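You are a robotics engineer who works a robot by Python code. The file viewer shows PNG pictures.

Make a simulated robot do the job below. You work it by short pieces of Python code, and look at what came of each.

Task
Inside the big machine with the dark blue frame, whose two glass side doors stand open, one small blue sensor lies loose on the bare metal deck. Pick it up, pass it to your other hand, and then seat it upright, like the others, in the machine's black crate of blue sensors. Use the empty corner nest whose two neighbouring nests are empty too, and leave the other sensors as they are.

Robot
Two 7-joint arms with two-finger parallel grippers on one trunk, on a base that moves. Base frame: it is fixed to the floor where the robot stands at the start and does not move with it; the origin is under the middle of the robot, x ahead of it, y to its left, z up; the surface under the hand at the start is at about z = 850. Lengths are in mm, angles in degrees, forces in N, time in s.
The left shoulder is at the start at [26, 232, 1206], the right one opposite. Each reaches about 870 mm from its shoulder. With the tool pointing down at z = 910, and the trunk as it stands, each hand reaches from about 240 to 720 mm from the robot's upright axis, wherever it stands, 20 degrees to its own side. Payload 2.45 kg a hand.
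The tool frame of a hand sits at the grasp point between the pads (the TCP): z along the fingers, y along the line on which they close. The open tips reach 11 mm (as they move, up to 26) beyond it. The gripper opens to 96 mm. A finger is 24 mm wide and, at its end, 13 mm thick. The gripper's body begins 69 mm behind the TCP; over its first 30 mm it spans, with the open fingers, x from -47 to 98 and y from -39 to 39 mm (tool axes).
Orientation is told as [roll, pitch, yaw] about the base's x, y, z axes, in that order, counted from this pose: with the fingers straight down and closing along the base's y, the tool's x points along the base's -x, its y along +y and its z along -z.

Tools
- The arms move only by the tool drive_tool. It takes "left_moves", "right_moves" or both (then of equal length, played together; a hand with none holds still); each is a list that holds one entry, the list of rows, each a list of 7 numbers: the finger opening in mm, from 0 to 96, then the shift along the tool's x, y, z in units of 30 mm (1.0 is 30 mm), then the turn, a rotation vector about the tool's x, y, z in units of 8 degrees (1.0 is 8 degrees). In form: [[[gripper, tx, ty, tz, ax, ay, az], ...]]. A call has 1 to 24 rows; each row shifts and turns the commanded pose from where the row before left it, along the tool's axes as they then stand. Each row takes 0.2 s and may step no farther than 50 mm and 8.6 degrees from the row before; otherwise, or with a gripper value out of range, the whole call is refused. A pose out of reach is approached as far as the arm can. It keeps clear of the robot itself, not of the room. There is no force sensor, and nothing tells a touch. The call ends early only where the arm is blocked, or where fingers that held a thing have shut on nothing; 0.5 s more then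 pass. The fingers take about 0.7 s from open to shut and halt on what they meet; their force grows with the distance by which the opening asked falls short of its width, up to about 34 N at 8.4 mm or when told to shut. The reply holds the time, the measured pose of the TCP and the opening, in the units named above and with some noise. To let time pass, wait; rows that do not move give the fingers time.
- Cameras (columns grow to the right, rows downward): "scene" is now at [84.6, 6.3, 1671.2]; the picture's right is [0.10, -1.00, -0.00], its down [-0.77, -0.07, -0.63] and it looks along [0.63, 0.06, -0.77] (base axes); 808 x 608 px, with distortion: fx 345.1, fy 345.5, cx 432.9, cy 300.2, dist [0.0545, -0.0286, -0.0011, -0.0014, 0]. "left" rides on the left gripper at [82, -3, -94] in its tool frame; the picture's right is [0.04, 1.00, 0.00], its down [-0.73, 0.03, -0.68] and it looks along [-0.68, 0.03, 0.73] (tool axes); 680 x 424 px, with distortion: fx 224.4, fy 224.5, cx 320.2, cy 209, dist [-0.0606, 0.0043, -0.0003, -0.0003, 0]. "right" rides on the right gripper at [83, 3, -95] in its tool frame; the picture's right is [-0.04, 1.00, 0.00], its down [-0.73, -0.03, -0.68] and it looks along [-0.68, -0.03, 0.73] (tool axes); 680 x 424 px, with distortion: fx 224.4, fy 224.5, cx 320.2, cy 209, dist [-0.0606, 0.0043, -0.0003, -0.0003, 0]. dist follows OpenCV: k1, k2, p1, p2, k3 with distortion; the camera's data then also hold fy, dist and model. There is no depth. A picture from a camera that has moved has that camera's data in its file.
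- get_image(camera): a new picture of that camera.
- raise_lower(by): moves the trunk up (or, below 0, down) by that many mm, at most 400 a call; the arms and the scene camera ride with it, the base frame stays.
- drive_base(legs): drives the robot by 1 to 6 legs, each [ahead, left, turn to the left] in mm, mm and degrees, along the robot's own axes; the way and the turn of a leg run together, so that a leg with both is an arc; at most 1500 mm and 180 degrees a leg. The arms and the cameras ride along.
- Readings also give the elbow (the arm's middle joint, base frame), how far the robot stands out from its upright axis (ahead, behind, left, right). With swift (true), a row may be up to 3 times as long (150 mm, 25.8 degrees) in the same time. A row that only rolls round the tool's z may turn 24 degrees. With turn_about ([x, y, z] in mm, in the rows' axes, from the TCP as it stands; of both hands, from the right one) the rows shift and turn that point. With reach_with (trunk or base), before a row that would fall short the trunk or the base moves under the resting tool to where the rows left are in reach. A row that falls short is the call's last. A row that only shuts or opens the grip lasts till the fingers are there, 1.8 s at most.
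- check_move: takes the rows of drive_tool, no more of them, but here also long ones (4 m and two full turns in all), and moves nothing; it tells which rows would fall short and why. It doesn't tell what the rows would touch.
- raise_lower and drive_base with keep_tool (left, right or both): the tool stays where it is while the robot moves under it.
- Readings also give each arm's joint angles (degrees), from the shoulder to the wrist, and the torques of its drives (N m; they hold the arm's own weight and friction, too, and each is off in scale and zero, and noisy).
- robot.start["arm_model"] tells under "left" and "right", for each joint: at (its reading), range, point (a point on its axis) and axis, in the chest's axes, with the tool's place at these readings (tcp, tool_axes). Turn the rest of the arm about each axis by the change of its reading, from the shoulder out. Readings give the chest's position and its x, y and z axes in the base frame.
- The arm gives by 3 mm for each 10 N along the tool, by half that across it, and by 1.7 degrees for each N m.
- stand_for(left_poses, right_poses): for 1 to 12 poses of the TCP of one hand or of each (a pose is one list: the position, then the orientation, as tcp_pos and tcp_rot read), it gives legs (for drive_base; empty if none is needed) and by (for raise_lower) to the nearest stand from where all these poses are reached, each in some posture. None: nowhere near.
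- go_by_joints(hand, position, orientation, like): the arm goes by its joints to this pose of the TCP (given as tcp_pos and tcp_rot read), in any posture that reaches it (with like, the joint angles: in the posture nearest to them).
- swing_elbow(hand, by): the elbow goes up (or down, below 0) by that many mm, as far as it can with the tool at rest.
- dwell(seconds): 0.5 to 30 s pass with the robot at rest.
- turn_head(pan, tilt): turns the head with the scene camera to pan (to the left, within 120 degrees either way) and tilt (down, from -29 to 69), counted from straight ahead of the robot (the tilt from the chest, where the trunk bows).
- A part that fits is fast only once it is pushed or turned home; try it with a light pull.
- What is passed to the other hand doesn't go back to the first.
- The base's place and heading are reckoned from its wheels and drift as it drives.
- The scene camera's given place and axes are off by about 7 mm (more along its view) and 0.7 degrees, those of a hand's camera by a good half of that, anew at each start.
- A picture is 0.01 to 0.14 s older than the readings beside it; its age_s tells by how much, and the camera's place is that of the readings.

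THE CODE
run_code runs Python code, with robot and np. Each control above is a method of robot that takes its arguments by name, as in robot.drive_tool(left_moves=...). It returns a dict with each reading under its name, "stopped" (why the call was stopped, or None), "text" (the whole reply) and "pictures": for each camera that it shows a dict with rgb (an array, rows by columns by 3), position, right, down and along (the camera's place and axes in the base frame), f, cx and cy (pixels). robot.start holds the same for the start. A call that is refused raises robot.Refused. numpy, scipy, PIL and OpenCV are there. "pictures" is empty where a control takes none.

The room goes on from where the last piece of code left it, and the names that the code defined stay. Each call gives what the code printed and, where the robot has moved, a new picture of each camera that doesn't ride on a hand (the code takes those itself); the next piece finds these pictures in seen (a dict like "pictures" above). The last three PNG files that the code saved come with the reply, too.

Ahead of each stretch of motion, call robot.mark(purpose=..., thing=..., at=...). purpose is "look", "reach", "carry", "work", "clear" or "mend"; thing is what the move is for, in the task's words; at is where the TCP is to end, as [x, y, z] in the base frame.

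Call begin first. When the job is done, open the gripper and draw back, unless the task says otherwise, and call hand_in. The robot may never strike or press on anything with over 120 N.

Request:
begin()

```text
The code runs in /workdir/runs/start0.
time: 0.0
left_tcp_pos: [310.5, 52.5, 1326.9]
left_tcp_rot: [-0.1, 0.1, 0.2]
left_finger_gap: 95.9
left_joint angles: [122.3, 21.8, -66.0, 101.0, 128.4, -114.9, 94.4]
left_joint torques: [13.6, 0.23, 8.21, -5.1, 0.24, -0.17, 0.03]
left_elbow: [302.2, 331.8, 1387.0]
right_tcp_pos: [323.1, -206.1, 1236.1]
right_tcp_rot: [0.0, 0.1, 0.0]
right_finger_gap: 95.9
right_joint angles: [-9.3, 140.6, 40.3, 120.8, -37.3, 80.3, -130.1]
right_joint torques: [12.74, 3.73, 4.13, -7.57, 0.02, 0.18, -0.1]
right_elbow: [101.5, -435.1, 1474.4]
trunk travel left (down, up): [-374.0, 193.0]
robot x, y, heading: [2.1, 2.2, 0.2]
stands out: [387.0, 276.0, 404.0, 515.0]
chest position: [9.2, -1.1, 1205.5]
chest axes: [[0.9995, 0.0, -0.0318], [0.0, 1.0, 0.0009], [0.0318, -0.0009, 0.9995]]
head pan, tilt: [5.5, 50.5]
at 0 s; pictures: scene
```

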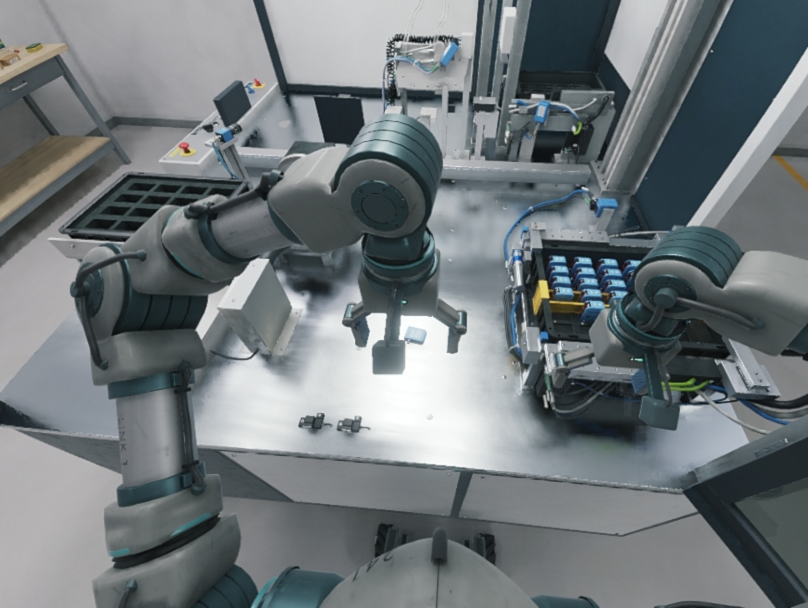

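```python
from PIL import Image
import cv2, json
print({k:v for k,v in robot.start.items() if k not in('pictures',)})
P={}
for c in ['scene','left','right']:
    r=robot.get_image(camera=c)
    P[c]=r['pictures'][c]
    print(c,{k:v for k,v in P[c].items() if k!='rgb'})
    im=Image.fromarray(P[c]['rgb'])
    im.resize((im.width*2,im.height*2),Image.LANCZOS).save(c+'0.png')
```

```text
{'stopped': None, 'text': 'time: 0.0\nleft_tcp_pos: [310.5, 52.5, 1326.9]\nleft_tcp_rot: [-0.1, 0.1, 0.2]\nleft_finger_gap: 95.9\nleft_joint angles: [122.3, 21.8, -66.0, 101.0, 128.4, -114.9, 94.4]\nleft_joint torques: [13.6, 0.23, 8.21, -5.1, 0.24, -0.17, 0.03]\nleft_elbow: [302.2, 331.8, 1387.0]\nright_tcp_pos: [323.1, -206.1, 1236.1]\nright_tcp_rot: [0.0, 0.1, 0.0]\nright_finger_gap: 95.9\nright_joint angles: [-9.3, 140.6, 40.3, 120.8, -37.3, 80.3, -130.1]\nright_joint torques: [12.74, 3.73, 4.13, -7.57, 0.02, 0.18, -0.1]\nright_elbow: [101.5, -435.1, 1474.4]\ntrunk travel left (down, up): [-374.0, 193.0]\nrobot x, y, heading: [2.1, 2.2, 0.2]\nstands out: [387.0, 276.0, 404.0, 515.0]\nchest position: [9.2, -1.1, 1205.5]\nchest axes: [[0.9995, 0.0, -0.0318], [0.0, 1.0, 0.0009], [0.0318, -0.0009, 0.9995]]\nhead pan, tilt: [5.5, 50.5]', 'time': 0.0, 'left_tcp_pos': [310.5, 52.5, 1326.9], 'left_tcp_rot': [-0.1, 0.1, 0.2], 'left_finger_gap': 95.9, 'left_joint angles': [122.3, 21.8, -66.0, 101.0, 128.4, -114.9, 94.4], 'left_joint torques': [13.6, 0.23, 8.21, -5.1, 0.24, -0.17, 0.03], 'left_elbow': [302.2, 331.8, 1387.0], 'right_tcp_pos': [323.1, -206.1, 1236.1], 'right_tcp_rot': [0.0, 0.1, 0.0], 'right_finger_gap': 95.9, 'right_joint angles': [-9.3, 140.6, 40.3, 120.8, -37.3, 80.3, -130.1], 'right_joint torques': [12.74, 3.73, 4.13, -7.57, 0.02, 0.18, -0.1], 'right_elbow': [101.5, -435.1, 1474.4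], 'trunk travel left (down, up)': [-374.0, 193.0], 'robot x, y, heading': [2.1, 2.2, 0.2], 'stands out': [387.0, 276.0, 404.0, 515.0], 'chest position': [9.2, -1.1, 1205.5], 'chest axes': [[0.9995, 0.0, -0.0318], [0.0, 1.0, 0.0009], [0.0318, -0.0009, 0.9995]], 'head pan, tilt': [5.5, 50.5], 'arm_model': {'left': {'at': [122.27, 21.81, -66.02, 101.02, 128.35, -114.93, 94.41], 'range': [[-66.0, 170.0], [-23.0, 147.0], [-147.0, 147.0], [2.0, 144.0], [-164.0, 164.0], [-115.0, 115.0], [-172.0, 172.0]], 'point': [[16.4, 162.5, 1.0], [16.4, 233.5, 1.0], [97.1, 271.8, 52.2], [287.4, 335.4, 187.8], [302.8, 250.0, 248.4], [285.0, 55.4, 339.1], [286.9, 55.3, 284.1]], 'axis': [[0.0, -1.0, 0.0009], [-0.5365, 0.0008, 0.8439], [-0.7835, -0.372, -0.4977], [0.6176, -0.378, -0.6897], [0.0826, 0.9032, -0.4211], [-0.9966, 0.0753, -0.034], [-0.0339, 0.0024, 0.9994]], 'slides': [False, False, False, False, False, False, False], 'tcp': [292.0, 54.9, 132.6], 'tool_axes': [[-0.9994, -0.0016, -0.0339], [-0.0015, 1.0, -0.0024], [0.0339, -0.0024, -0.9994]]}, 'right': {'at': [-9.29, 140.62, 40.32, 120.77, -37.34, 80.33, -130.13], 'range': [[-66.0, 170.0], [-23.0, 147.0], [-147.0, 147.0], [2.0, 144.0], [-164.0, 164.0], [-115.0, 115.0], [-172.0, 172.0]], 'point': [[16.4, -160.3, 1.3], [16.4, -231.3, 1.4], [29.0, -296.5, 80.0], [83.4, -433.5, 272.2], [164.2, -365.9, 281.7], [302.1, -203.4, 250.0], [303.9, -203.4, 195.1]], 'axis': [[0.0, -1.0, 0.0009], [-0.9873, 0.0002, 0.1586], [0.1226, -0.6337, 0.7638], [-0.5621, 0.5899, 0.5797], [0.64, 0.7542, -0.1468], [-0.7646, 0.644, -0.0254], [0.0331, 0.0, -0.9995]], 'slides': [False, False, False, False, False, False, False], 'tcp': [308.9, -203.4, 43.5], 'tool_axes': [[-0.9995, -0.0006, -0.0331], [-0.0006, 1.0, 0.0], [0.0331, 0.0, -0.9995]]}}}
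scene {'position': array([  84.6,    6.3, 1671.2]), 'right': array([ 0.0956, -0.9954, -0.0012]), 'down': array([-0.7694, -0.0731, -0.6345]), 'along': array([ 0.6315,  0.0616, -0.7729]), 'f': 345.1, 'cx': 432.9, 'cy': 300.2, 'fy': 345.5, 'dist': array([ 0.0545, -0.0286, -0.0011, -0.0014,  0.    ]), 'model': 'radial', 'age_s': 0.086}
left {'position': array([ 228.6,   50.2, 1421.2]), 'right': array([-4.140e-02,  9.991e-01, -1.000e-04]), 'down': array([0.7335, 0.0305, 0.679 ]), 'along': array([ 0.6785,  0.028 , -0.734 ]), 'f': 224.4, 'cx': 320.2, 'cy': 209.0, 'fy': 224.5, 'dist': array([-0.0606,  0.0043, -0.0003, -0.0003,  0.    ]), 'model': 'radial', 'age_s': 0.083}
right {'position': array([ 241.4, -202.6, 1331.9]), 'right': array([0.039 , 0.9992, 0.0023]), 'down': array([ 0.735 , -0.0303,  0.6775]), 'along': array([ 0.677 , -0.0247, -0.7356]), 'f': 224.4, 'cx': 320.2, 'cy': 209.0, 'fy': 224.5, 'dist': array([-0.0606,  0.0043, -0.0003, -0.0003,  0.    ]), 'model': 'radial', 'age_s': 0.09}
at 0 s; pictures: scene0.png, left0.png, right0.png
```

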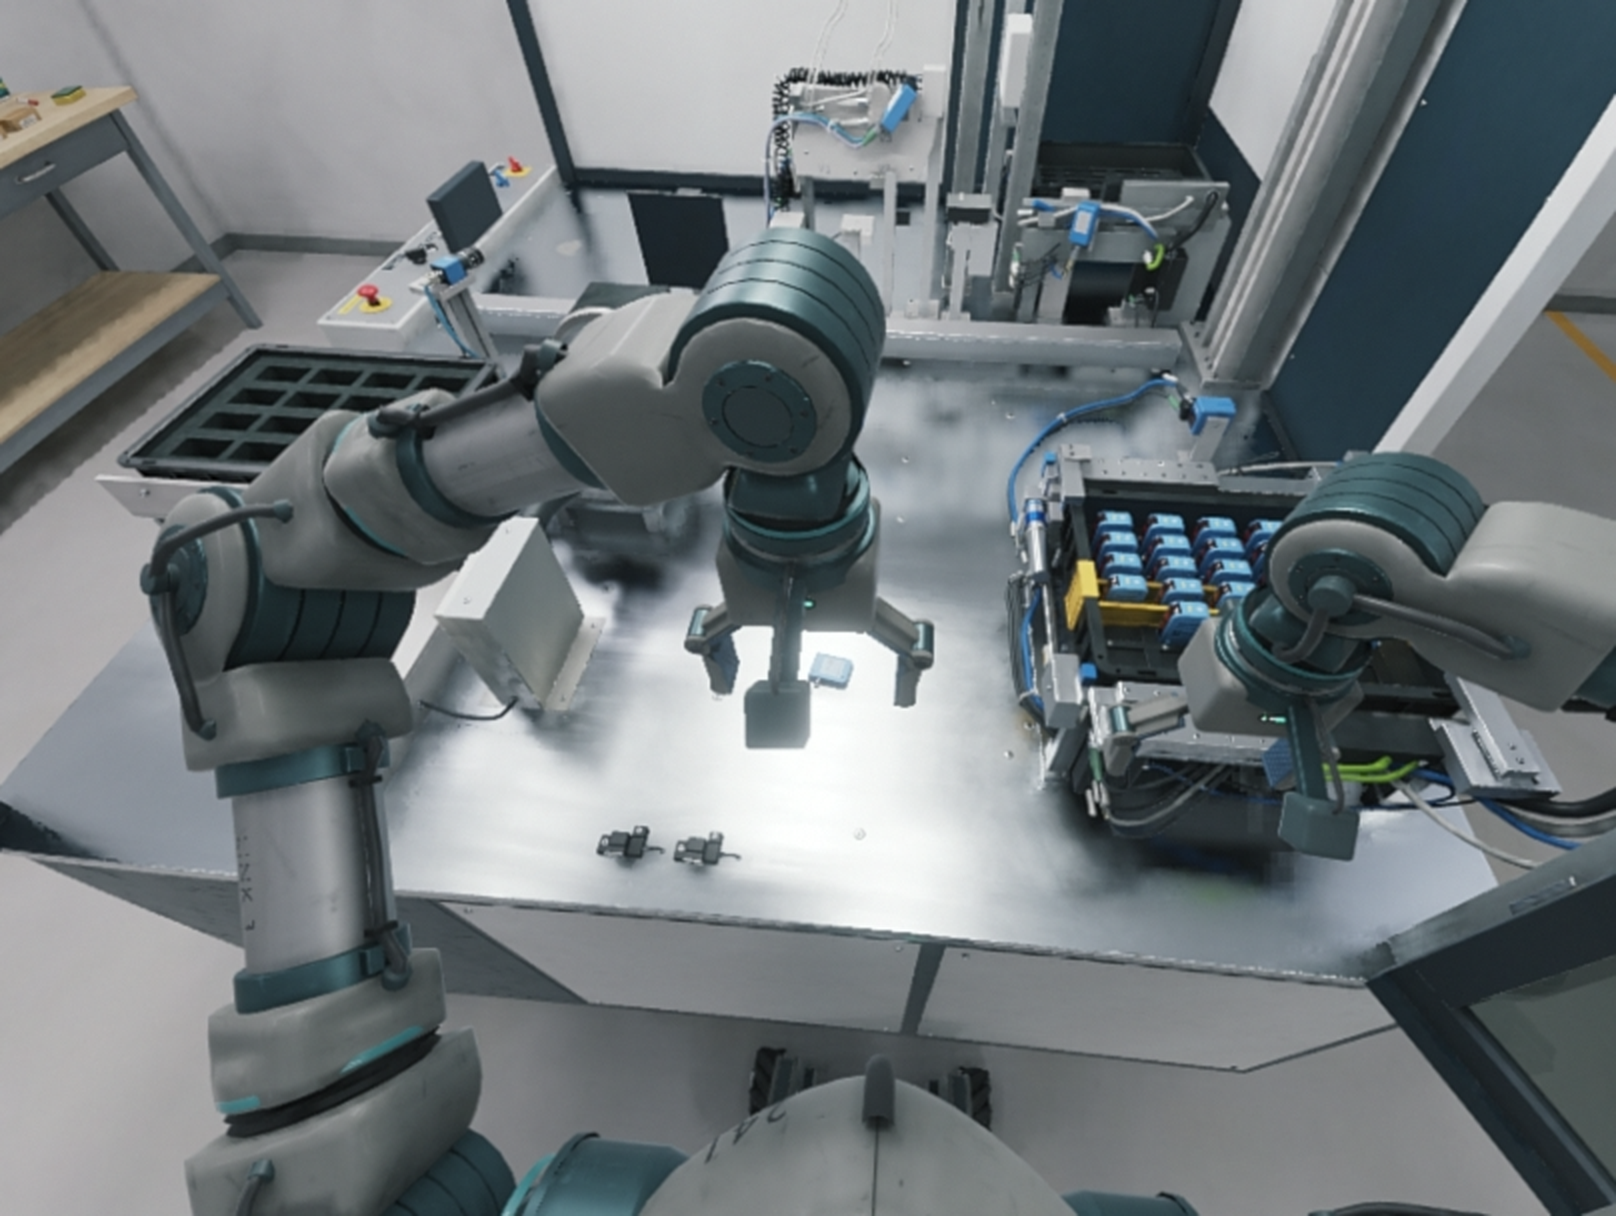

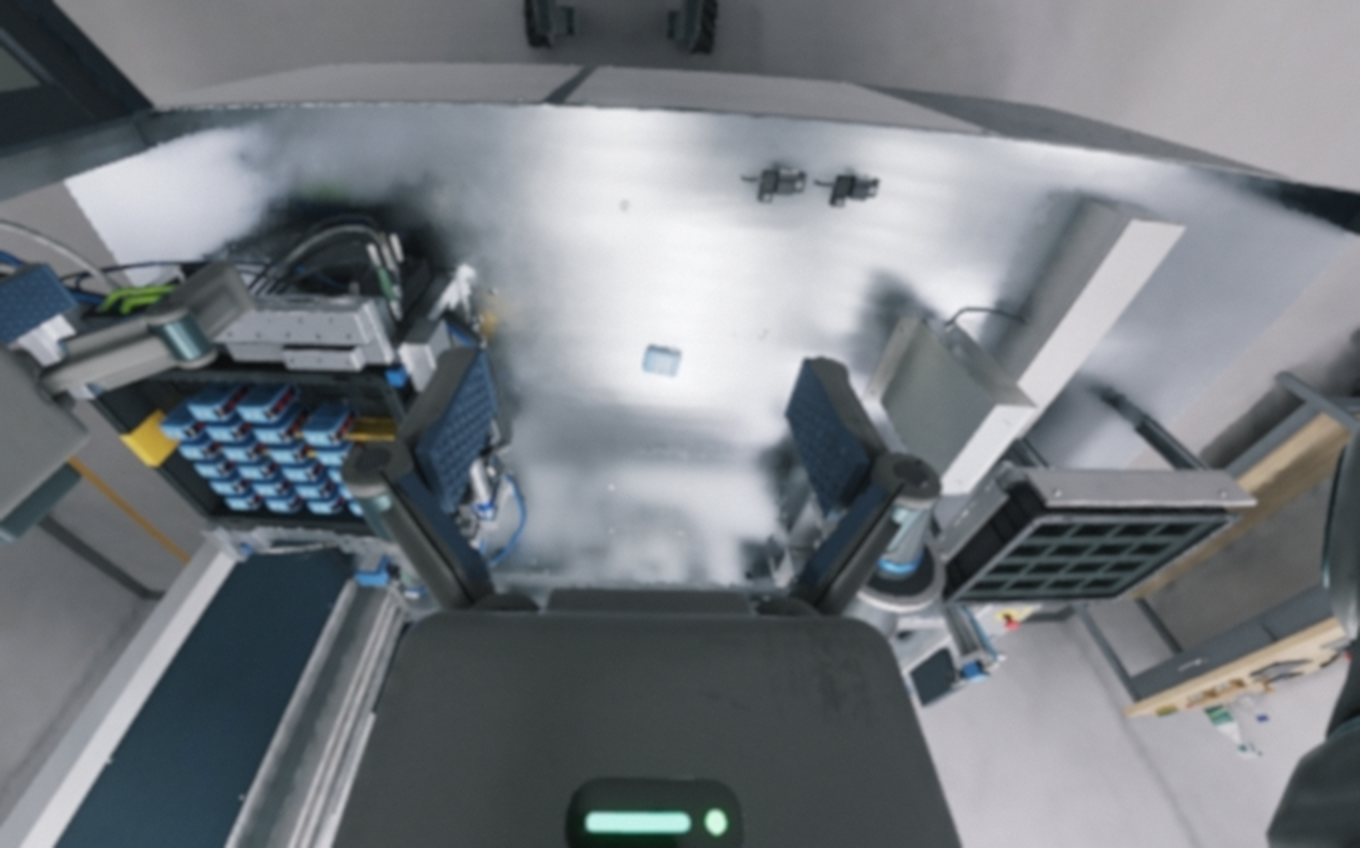

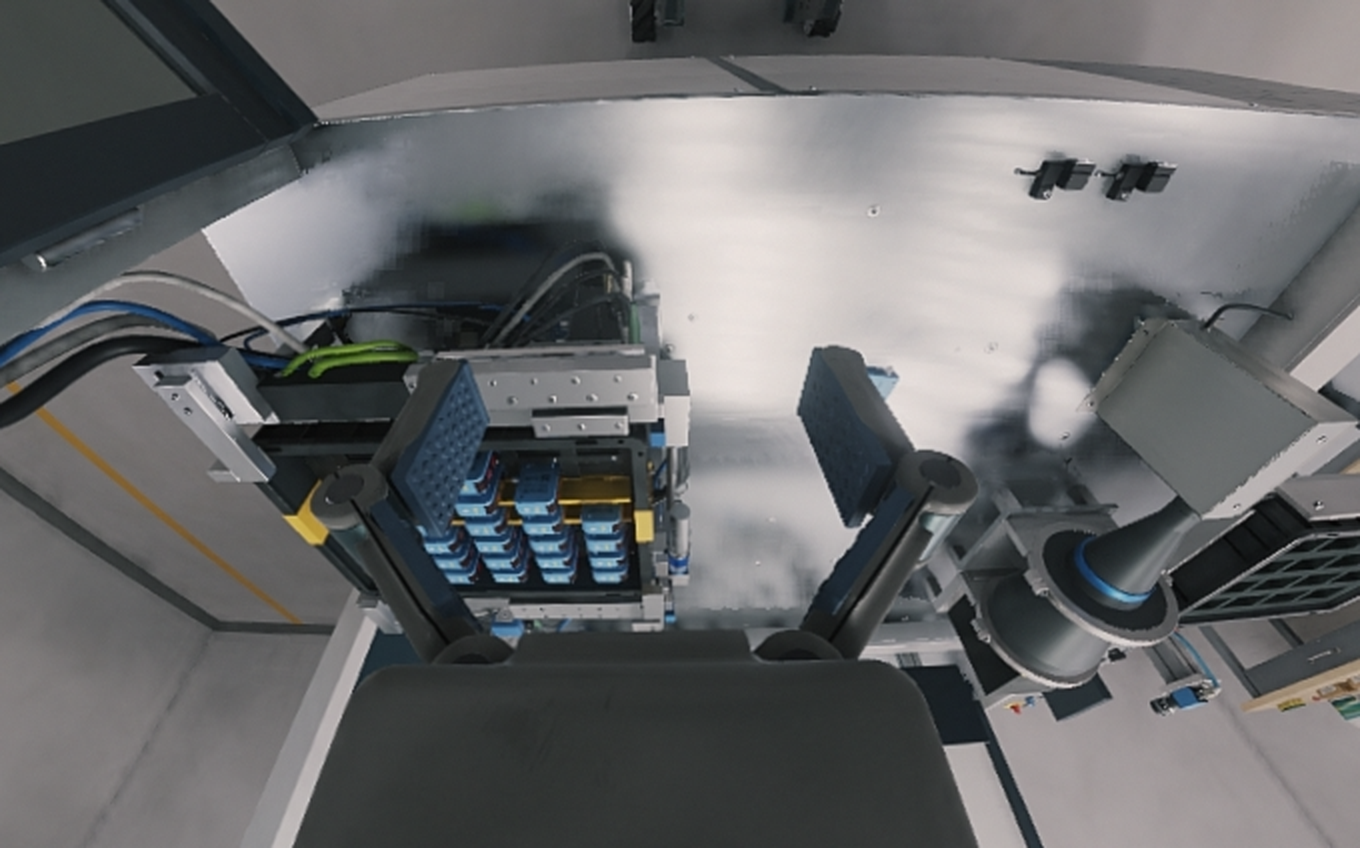

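```python
from scipy.spatial.transform import Rotation as Rot
def crop(p,x0,y0,x1,y1,s,name,rot=False,grid=True):
    rgb=p['rgb'] if isinstance(p,dict) else p
    c=rgb[y0:y1,x0:x1]
    im=cv2.resize(c,None,fx=s,fy=s,interpolation=cv2.INTER_CUBIC).copy()
    if grid:
        st=10 if (x1-x0)<=160 else 20
        for x in range((x0+st-1)//st*st,x1,st):
            X=int((x-x0+0.5)*s); cv2.line(im,(X,0),(X,8),(255,0,0),1); cv2.putText(im,str(x),(X-12,20),0,0.4,(255,0,0),1)
        for y in range((y0+st-1)//st*st,y1,st):
            Y=int((y-y0+0.5)*s); cv2.line(im,(0,Y),(8,Y),(255,0,0),1); cv2.putText(im,str(y),(10,Y+4),0,0.4,(255,0,0),1)
    Image.fromarray(im).save(name)
def K(p): return np.array([[p['f'],0,p['cx']],[0,p.get('fy',p['f']),p['cy']],[0,0,1]])
def ray(p,u,v):
    n=cv2.undistortPointsIter(np.array([[[u,v]]],float),K(p),np.array(p['dist'],float),None,None,(cv2.TERM_CRITERIA_COUNT|cv2.TERM_CRITERIA_EPS,100,1e-9))[0,0]
    d=n[0]*np.array(p['right'])+n[1]*np.array(p['down'])+np.array(p['along'])
    return np.array(p['position'],float),d/np.linalg.norm(d)
def onz(p,u,v,z):
    o,d=ray(p,u,v); return o+d*(z-o[2])/d[2]
def proj(p,X):
    X=np.atleast_2d(np.array(X,float))-p['position']
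    R=np.array([p['right'],p['down'],p['along']])
    c=X@R.T
    uv,_=cv2.projectPoints(c,np.zeros(3),np.zeros(3),K(p),np.array(p['dist'],float))
    return uv[:,0]
def tri(obs):
    A=np.zeros((3,3));b=np.zeros(3);rs=[]
    for p,u,v in obs:
        o,d=ray(p,u,v);M=np.eye(3)-np.outer(d,d);A+=M;b+=M@o;rs.append((o,M))
    X=np.linalg.solve(A,b)
    return X,[round(float(np.linalg.norm(M@(X-o))),1) for o,M in rs]
def avgimg(cam,n=6):
    ps=[robot.get_image(camera=cam)['pictures'][cam] for i in range(n)]
    p=dict(ps[-1]); p['rgb']=np.mean([q['rgb'].astype(float) for q in ps],0).round().astype(np.uint8)
    for k in ['position','right','down','along']: p[k]=np.mean([q[k] for q in ps],0)
    return p
np.set_printoptions(precision=2,suppress=True)
S0=avgimg('scene');L0=avgimg('left');R0=avgimg('right')
crop(S0,500,210,680,360,7,'a.png')
crop(L0,40,160,230,290,7,'b.png')
crop(R0,180,190,350,320,7,'c.png')
```

```text
at 0 s; pictures: a.png, b.png, c.png
```

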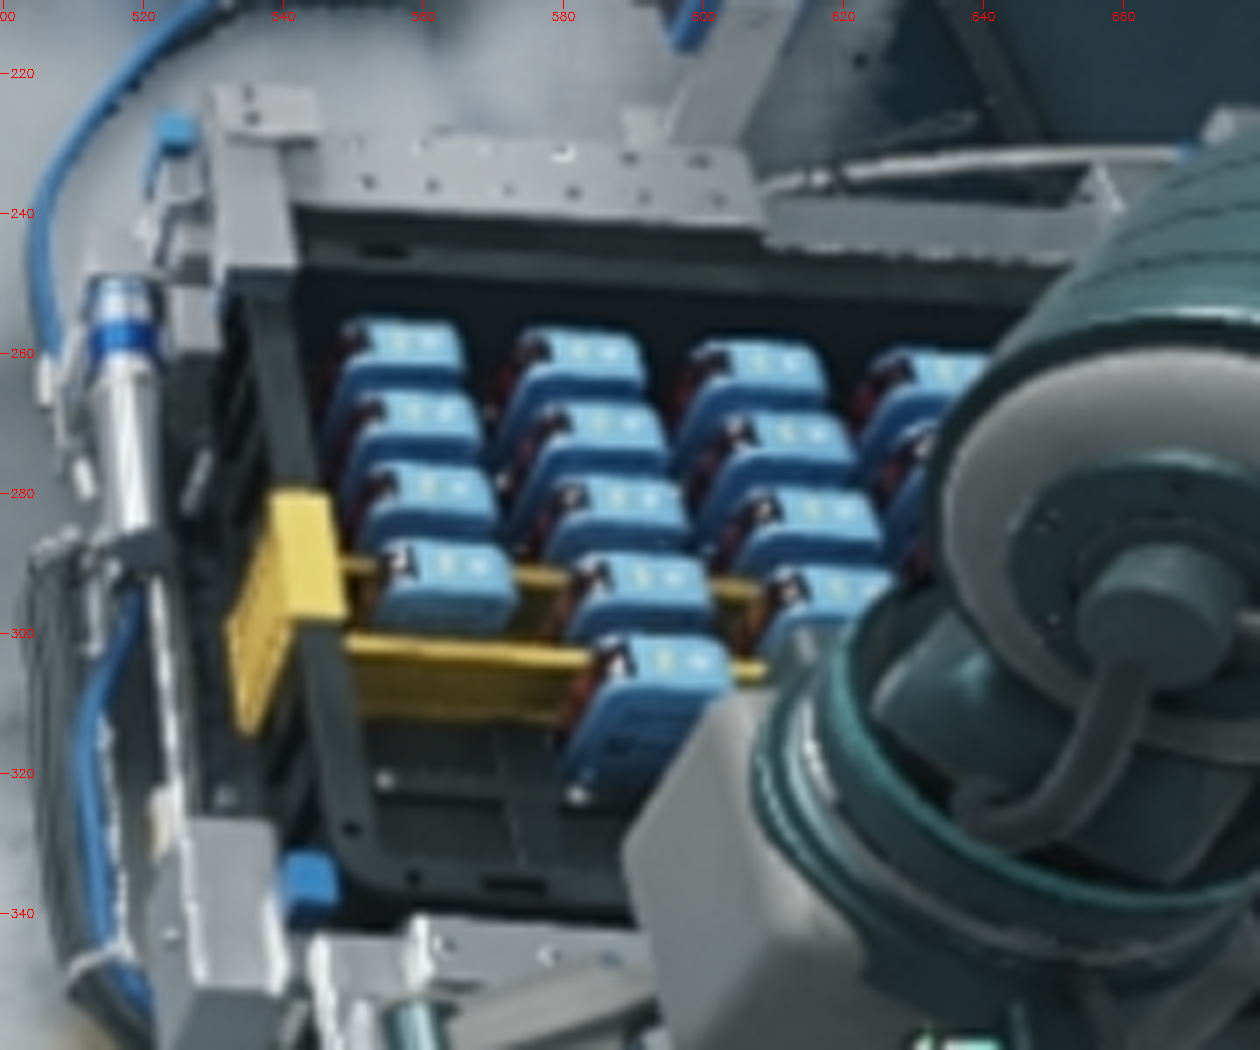

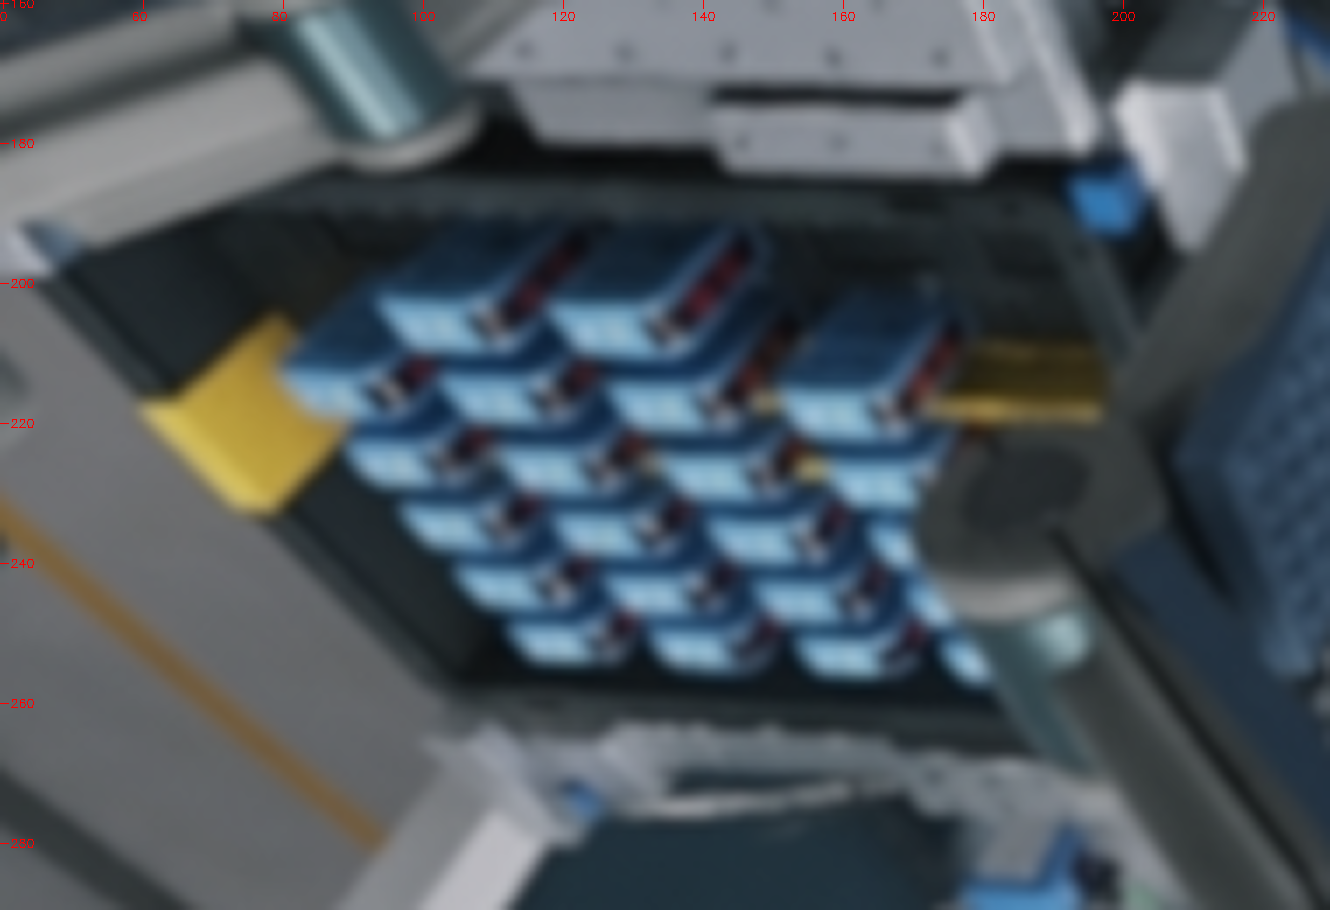

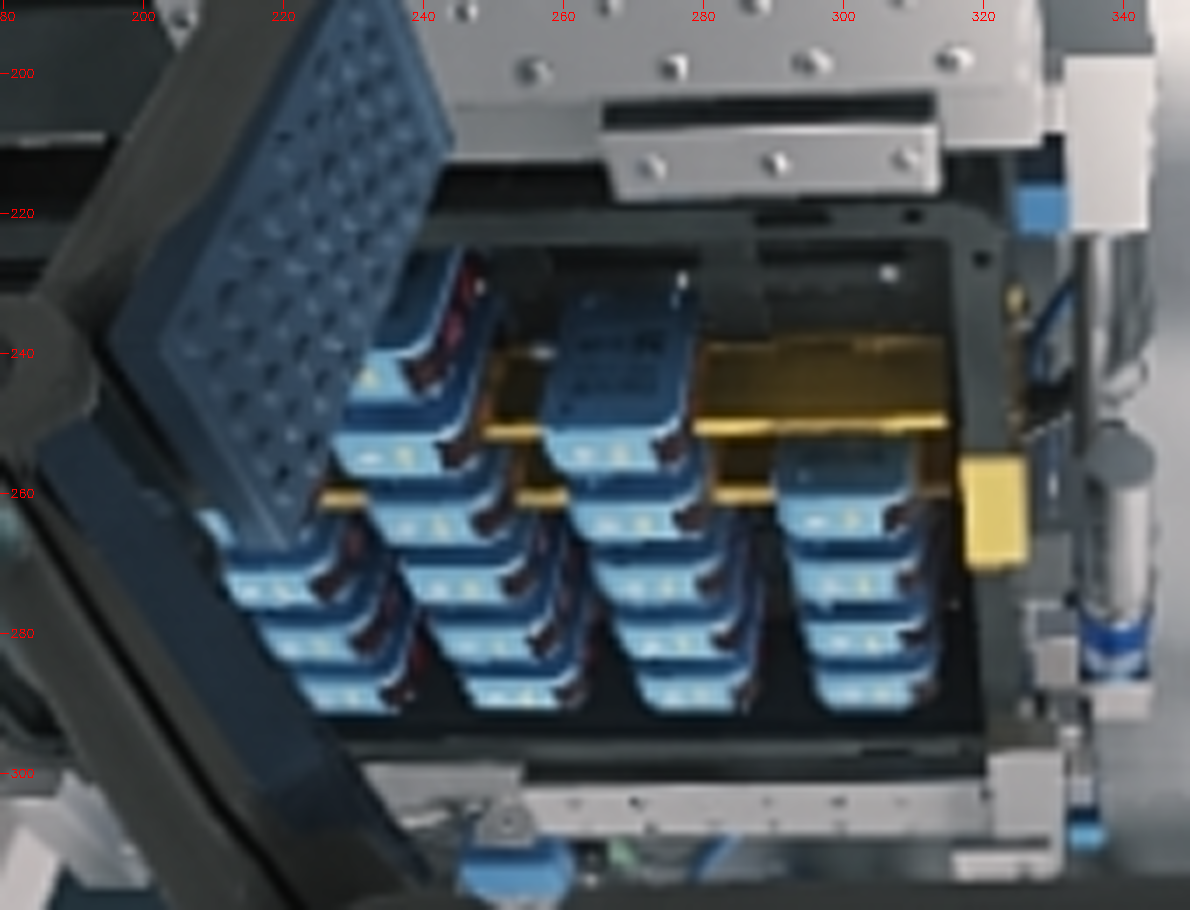

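```python
crop(S0,390,310,440,360,18,'a.png')
crop(L0,310,160,350,200,22,'b.png')
crop(R0,420,170,460,210,22,'c.png')
print(tri([(S0,415.5,335),(L0,330.7,179.7)]))
# top LEDs
def c2(x0,y0,s,X,Y): return (x0+X/s-0.5,y0+Y/s-0.5)
for nm,a,b in [('c1r4',(447,566),(852,519)),('c1r3',(430,487),(858,581)),('c1r1',(401,340),(880,694)),('c2r5',(665,660),(620,455)),('c2r4',(642,576),(643,524)),('c2r1',(580,350),(705,697)),('c3r1',(755,362),(528,698))]:
    print(nm,tri([(S0,*c2(500,210,7,*a)),(R0,*c2(180,190,7,*b))]))
```

```text
(array([ 490.56,   82.82, 1051.38]), [1.1, 1.1])
c1r4 (array([ 655.36, -254.86, 1050.73]), [6.1, 6.1])
c1r3 (array([ 695.  , -256.16, 1047.99]), [6.9, 6.9])
c1r1 (array([ 765.36, -254.46, 1051.42]), [7.1, 7.1])
c2r5 (array([ 617.77, -319.1 , 1052.67]), [6.4, 6.4])
c2r4 (array([ 654.53, -319.12, 1052.21]), [6.6, 6.6])
c2r1 (array([ 761.01, -316.57, 1054.58]), [6.9, 6.9])
c3r1 (array([ 757.07, -377.8 , 1056.62]), [8.3, 8.3])
at 0 s; pictures: a.png, b.png, c.png
```

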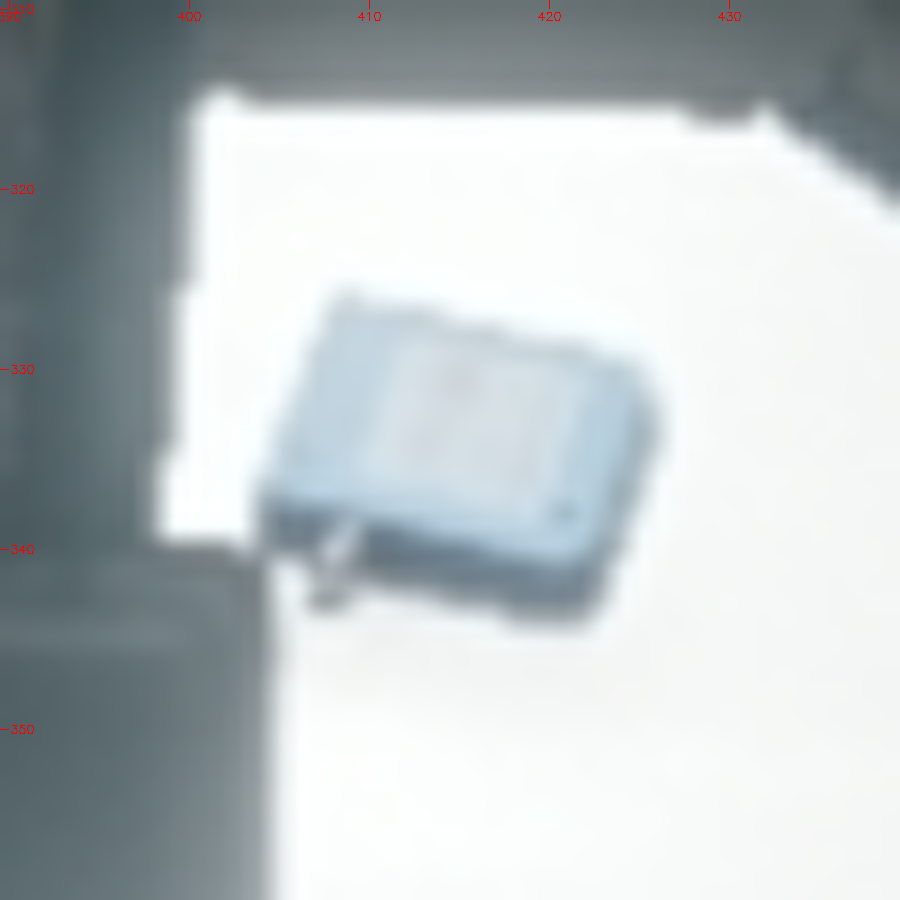

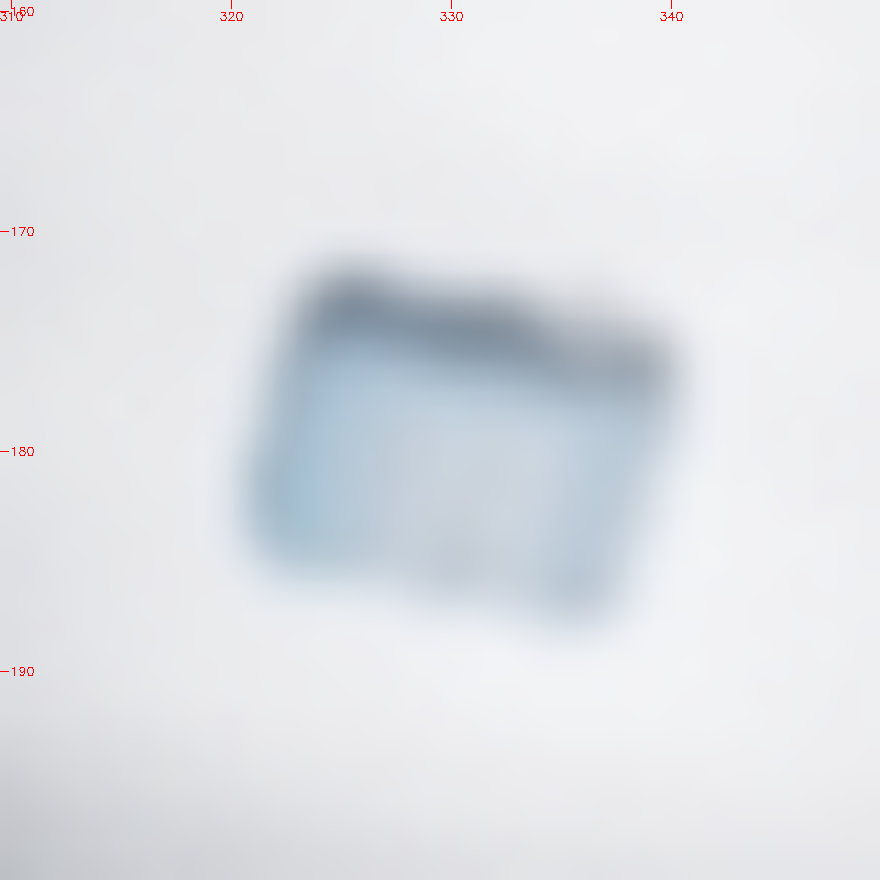

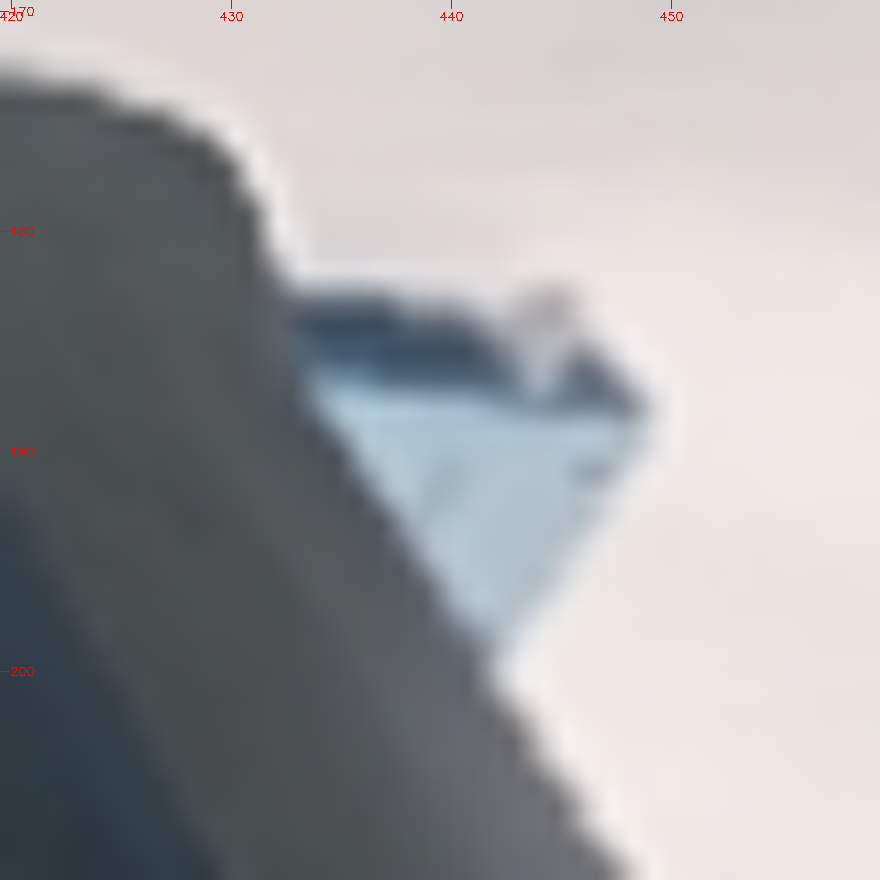

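```python
print(tri([(S0,404,336.8),(R0,448.5,188.2)]))
print(tri([(S0,404,336.8),(R0,448.5,188.2),(L0,340.3,177.8)]))
crop(S0,280,350,540,440,5,'a.png')
crop(L0,220,60,460,200,5,'b.png')
crop(R0,330,60,600,200,5,'c.png')
```

```text
(array([623.11, 141.  , 843.01]), [3.5, 3.5])
(array([615.92, 133.14, 855.65]), [7.8, 1.5, 6.5])
at 0 s; pictures: a.png, b.png, c.png
```

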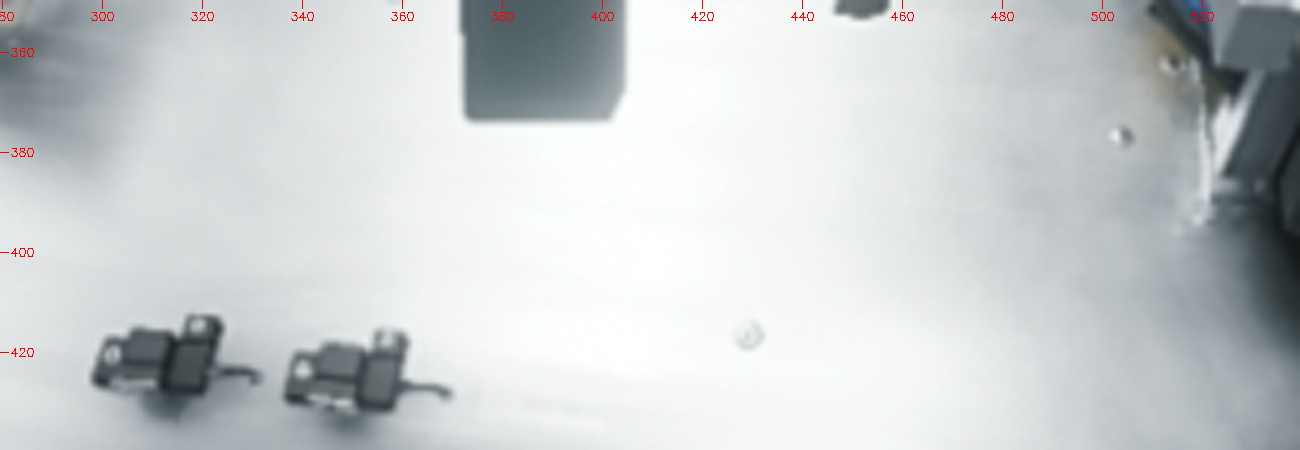

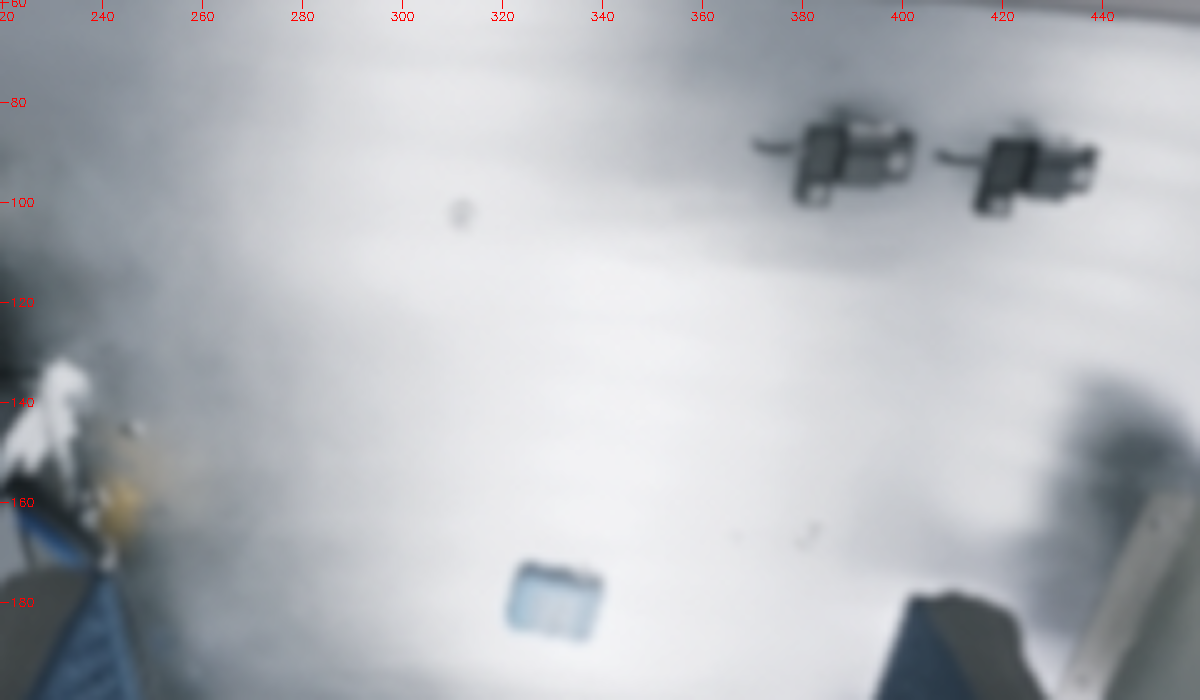

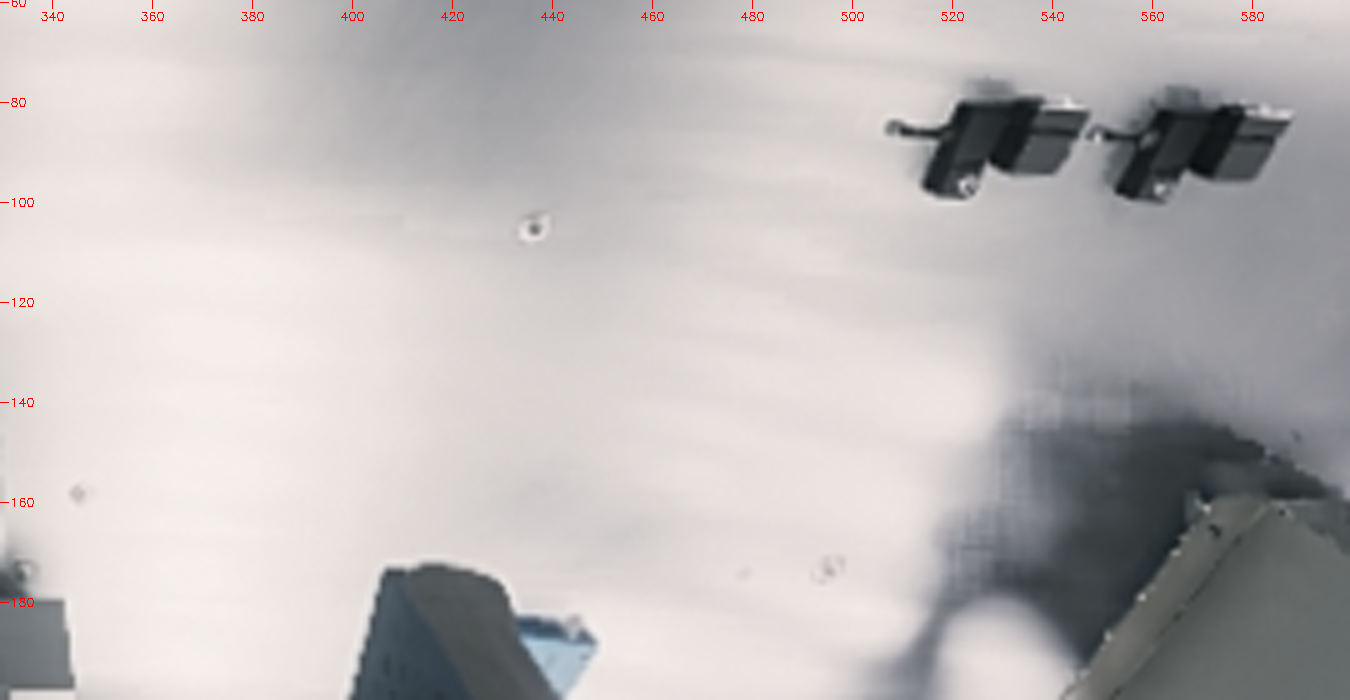

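```python
from scipy.optimize import least_squares
S0['cam']='scene';L0['cam']='left';R0['cam']='right'
CAL={'scene':np.zeros(6),'left':np.zeros(6),'right':np.zeros(6)}
def corr(p,cal=None):
    d=(cal or CAL)[p['cam']]
    Rm=np.array([p['right'],p['down'],p['along']]).T
    U,_,Vt=np.linalg.svd(Rm);Rm=U@Vt
    q=dict(p); q['position']=np.array(p['position'])+Rm@d[:3]
    R2=Rm@Rot.from_rotvec(np.radians(d[3:])).as_matrix()
    q['right'],q['down'],q['along']=R2.T
    return q
SIG={'scene':np.array([4,4,6,.45,.45,.45]),'left':np.array([2.3,2.3,3.5,.27,.27,.27]),'right':np.array([2.3,2.3,3.5,.27,.27,.27])}
def ba(tracks,px=0.5,extra=None):
    names=list(tracks)
    X0=[tri([(corr(p),u,v) for p,u,v in tracks[n]])[0] for n in names]
    x0=np.concatenate([CAL['scene'],CAL['left'],CAL['right']]+X0)
    def f(x):
        cal={'scene':x[:6],'left':x[6:12],'right':x[12:18]}
        r=[cal[k]/SIG[k] for k in cal]
        cc={}
        for i,n in enumerate(names):
            for p,u,v in tracks[n]:
                if id(p) not in cc: cc[id(p)]=corr(p,cal)
                r.append((proj(cc[id(p)],x[18+3*i:21+3*i])[0]-[u,v])/px)
        if extra: r.append(extra({n:x[18+3*i:21+3*i] for i,n in enumerate(names)},cal))
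        return np.concatenate(r)
    s=least_squares(f,x0,loss='soft_l1',f_scale=2)
    x=s.x
    cal={'scene':x[:6],'left':x[6:12],'right':x[12:18]}
    cov=np.linalg.inv(s.jac.T@s.jac);sd=np.sqrt(np.diag(cov))
    out={}
    for k in cal: print(k,cal[k])
    for i,n in enumerate(names):
        X=x[18+3*i:21+3*i];out[n]=X
        print(n,X,'sd',sd[18+3*i:21+3*i].round(1),[round(float(np.linalg.norm(proj(corr(p,cal),X)[0]-[u,v])),1) for p,u,v in tracks[n]])
    return cal,out
s=lambda X,Y:(S0,*c2(280,350,5,X,Y)); l=lambda X,Y:(L0,*c2(220,60,5,X,Y)); r_=lambda X,Y:(R0,*c2(330,60,5,X,Y))
s2=lambda X,Y:(S0,*c2(500,210,7,X,Y)); l2=lambda X,Y:(L0,*c2(40,160,7,X,Y)); r2=lambda X,Y:(R0,*c2(180,190,7,X,Y))
T={'scr1':[s(748,334),l(461,213),r_(535,228)],
'scr2':[s(1121,135),l(131,428),r_(79,494)],
'scr3':[l(808,535),r_(828,568)],
'sw1':[s(390,338),l(818,194),r_(967,185)],
'sw2':[s(200,325),l(997,205),r_(1162,189)],
'tip1':[s(451,395),l(755,144),r_(889,127)],
'tip2':[s(260,379),l(937,154),r_(1092,131)],
'senc':[(S0,404,336.8),(R0,448.5,188.2),(L0,340.0,177.8)],
'c1r4':[s2(447,566),r2(852,519)],'c1r3':[s2(430,487),r2(858,581)],'c1r2':[s2(415,411),r2(870,638)],'c1r1':[s2(401,340),r2(880,694)],
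'c2r5':[s2(665,660),r2(620,455),l2(848,416)],'c2r4':[s2(642,576),r2(643,524)],'c2r1':[s2(580,350),r2(705,697)],'c3r1':[s2(755,362),r2(528,698)],
'pin16':[s2(385,779),r2(888,272)],'pin26':[s2(577,795),r2(683,281),l2(930,283)],
'ps1':[s2(445,945),r2(906,158),l2(935,148)],'ps2':[s2(551,955),r2(776,162),l2(838,145)],
'h1':[s2(352,828),r2(982,259)],'h2':[s2(414,877),r2(913,215),l2(1010,207)],
'y1':[s2(271,492),r2(1027,563)],'y2':[s2(330,492),r2(967,567)],'y3':[s2(346,617),r2(960,457)],
}
cal,X=ba(T,0.6)
```

```text
scene [ 0.61 -0.44  2.    0.21  0.69  0.17]
left [-0.01 -0.34 -5.93  0.03 -0.01 -0.07]
right [0.29 0.19 4.51 0.06 0.09 0.02]
scr1 [401.52  36.39 848.46] sd [4.3 3.  9.2] [0.2, 0.2, 0.1]
scr2 [ 527.82 -149.37  839.08] sd [ 6.3  2.9 10.3] [0.3, 0.2, 0.1]
scr3 [575.01 246.11 850.49] sd [ 7.5  6.5 10.9] [0.1, 0.1]
sw1 [378.81 203.89 866.02] sd [4.2 4.9 9.4] [0.3, 0.4, 0.0]
sw2 [378.49 292.85 865.35] sd [4.4 6.3 9.9] [0.2, 0.3, 0.2]
tip1 [362.22 174.06 847.23] sd [4.  4.5 9.6] [0.4, 0.5, 0.1]
tip2 [361.35 263.1  849.16] sd [ 4.2  5.8 10. ] [0.2, 0.2, 0.1]
senc [611.99 126.31 863.3 ] sd [ 7.6  4.3 10. ] [0.2, 0.2, 0.2]
c1r4 [ 647.58 -257.   1058.81] sd [8.5 3.7 7.2] [0.0, 0.0]
c1r3 [ 688.11 -258.87 1054.88] sd [9.2 3.8 7.4] [0.2, 0.2]
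c1r2 [ 725.23 -258.71 1054.46] sd [9.9 3.9 7.5] [0.0, 0.0]
c1r1 [ 759.33 -257.96 1056.9 ] sd [10.5  3.9  7.5] [0.1, 0.1]
c2r5 [ 616.71 -322.24 1054.87] sd [7.6 4.6 6.9] [0.3, 0.4, 0.4]
c2r4 [ 650.43 -321.49 1057.09] sd [9.1 4.8 7.7] [0.0, 0.0]
c2r1 [ 758.01 -320.28 1057.92] sd [10.9  4.9  7.7] [0.2, 0.2]
c3r1 [ 759.53 -383.42 1056.15] sd [11.3  6.   8. ] [0.3, 0.3]
pin16 [ 597.24 -244.42 1004.73] sd [8.1 3.6 8.6] [0.2, 0.2]
pin26 [ 594.99 -306.4  1007.57] sd [7.4 4.4 7.7] [0.2, 0.1, 0.1]
ps1 [ 486.45 -228.43 1072.38] sd [5.  2.9 5.8] [0.3, 0.3, 0.2]
ps2 [ 487.08 -258.11 1071.31] sd [5.2 3.3 6. ] [0.1, 0.1, 0.2]
h1 [ 539.87 -213.48 1053.67] sd [6.5 2.9 6.9] [0.1, 0.1]
h2 [ 523.97 -230.14 1052.4 ] sd [5.6 3.1 6.2] [0.1, 0.1, 0.3]
y1 [ 682.35 -204.43 1053.34] sd [8.8 3.2 7.2] [0.2, 0.2]
y2 [ 682.6  -223.9  1054.45] sd [8.9 3.4 7.2] [0.0, 0.0]
y3 [ 628.91 -223.58 1050.65] sd [8.  3.2 7.2] [0.1, 0.1]
at 0 s; pictures: none, as the robot has not moved
```

```python
CAL=cal
Sc,Lc,Rc=corr(S0),corr(L0),corr(R0)
for nm,a in [('far-left',(338,293)),('near-left',(258,490)),('near-right',(590,565)),('far-right',(655,365)),('stub',(330,600))]:
    print(nm,onz(Sc,*c2(390,310,18,*a),865))
for nm,a in [('far-left',(605,632)),('near-left',(678,412)),('near-right',(290,340)),('far-right',(235,575))]:
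    print(nm,onz(Lc,*c2(310,160,22,*a),865))
for nm,a in [('a',(543,432)),('b',(560,472)),('c',(680,470)),('d',(690,432)),('rim',(945,240)),('rim2',(430,250))]:
    print(nm,onz(Rc,*c2(180,190,7,*a),1055))
def gam(p,g=0.55):
    return (255*(p['rgb']/255.)**g).astype(np.uint8)
crop(gam(R0),250,205,335,270,14,'a.png')
crop(gam(S0),535,280,615,345,14,'b.png')
crop(gam(L0),130,175,215,235,14,'c.png')
```

```text
far-left [649.47 119.62 865.  ]
near-left [611.52 127.02 865.  ]
near-right [602.47  74.55 865.  ]
far-right [640.23  68.3  865.  ]
stub [592.7  113.32 865.  ]
far-left [650.81 120.06 865.  ]
near-left [612.56 126.59 865.  ]
near-right [603.09  72.77 865.  ]
far-right [643.02  66.98 865.  ]
a [ 606.15 -342.56 1055.  ]
b [ 625.73 -342.05 1055.  ]
c [ 625.92 -306.12 1055.  ]
d [ 607.61 -300.03 1055.  ]
rim [ 530.93 -222.4  1055.  ]
rim2 [ 529.39 -353.94 1055.  ]
at 0 s; pictures: a.png, b.png, c.png
```

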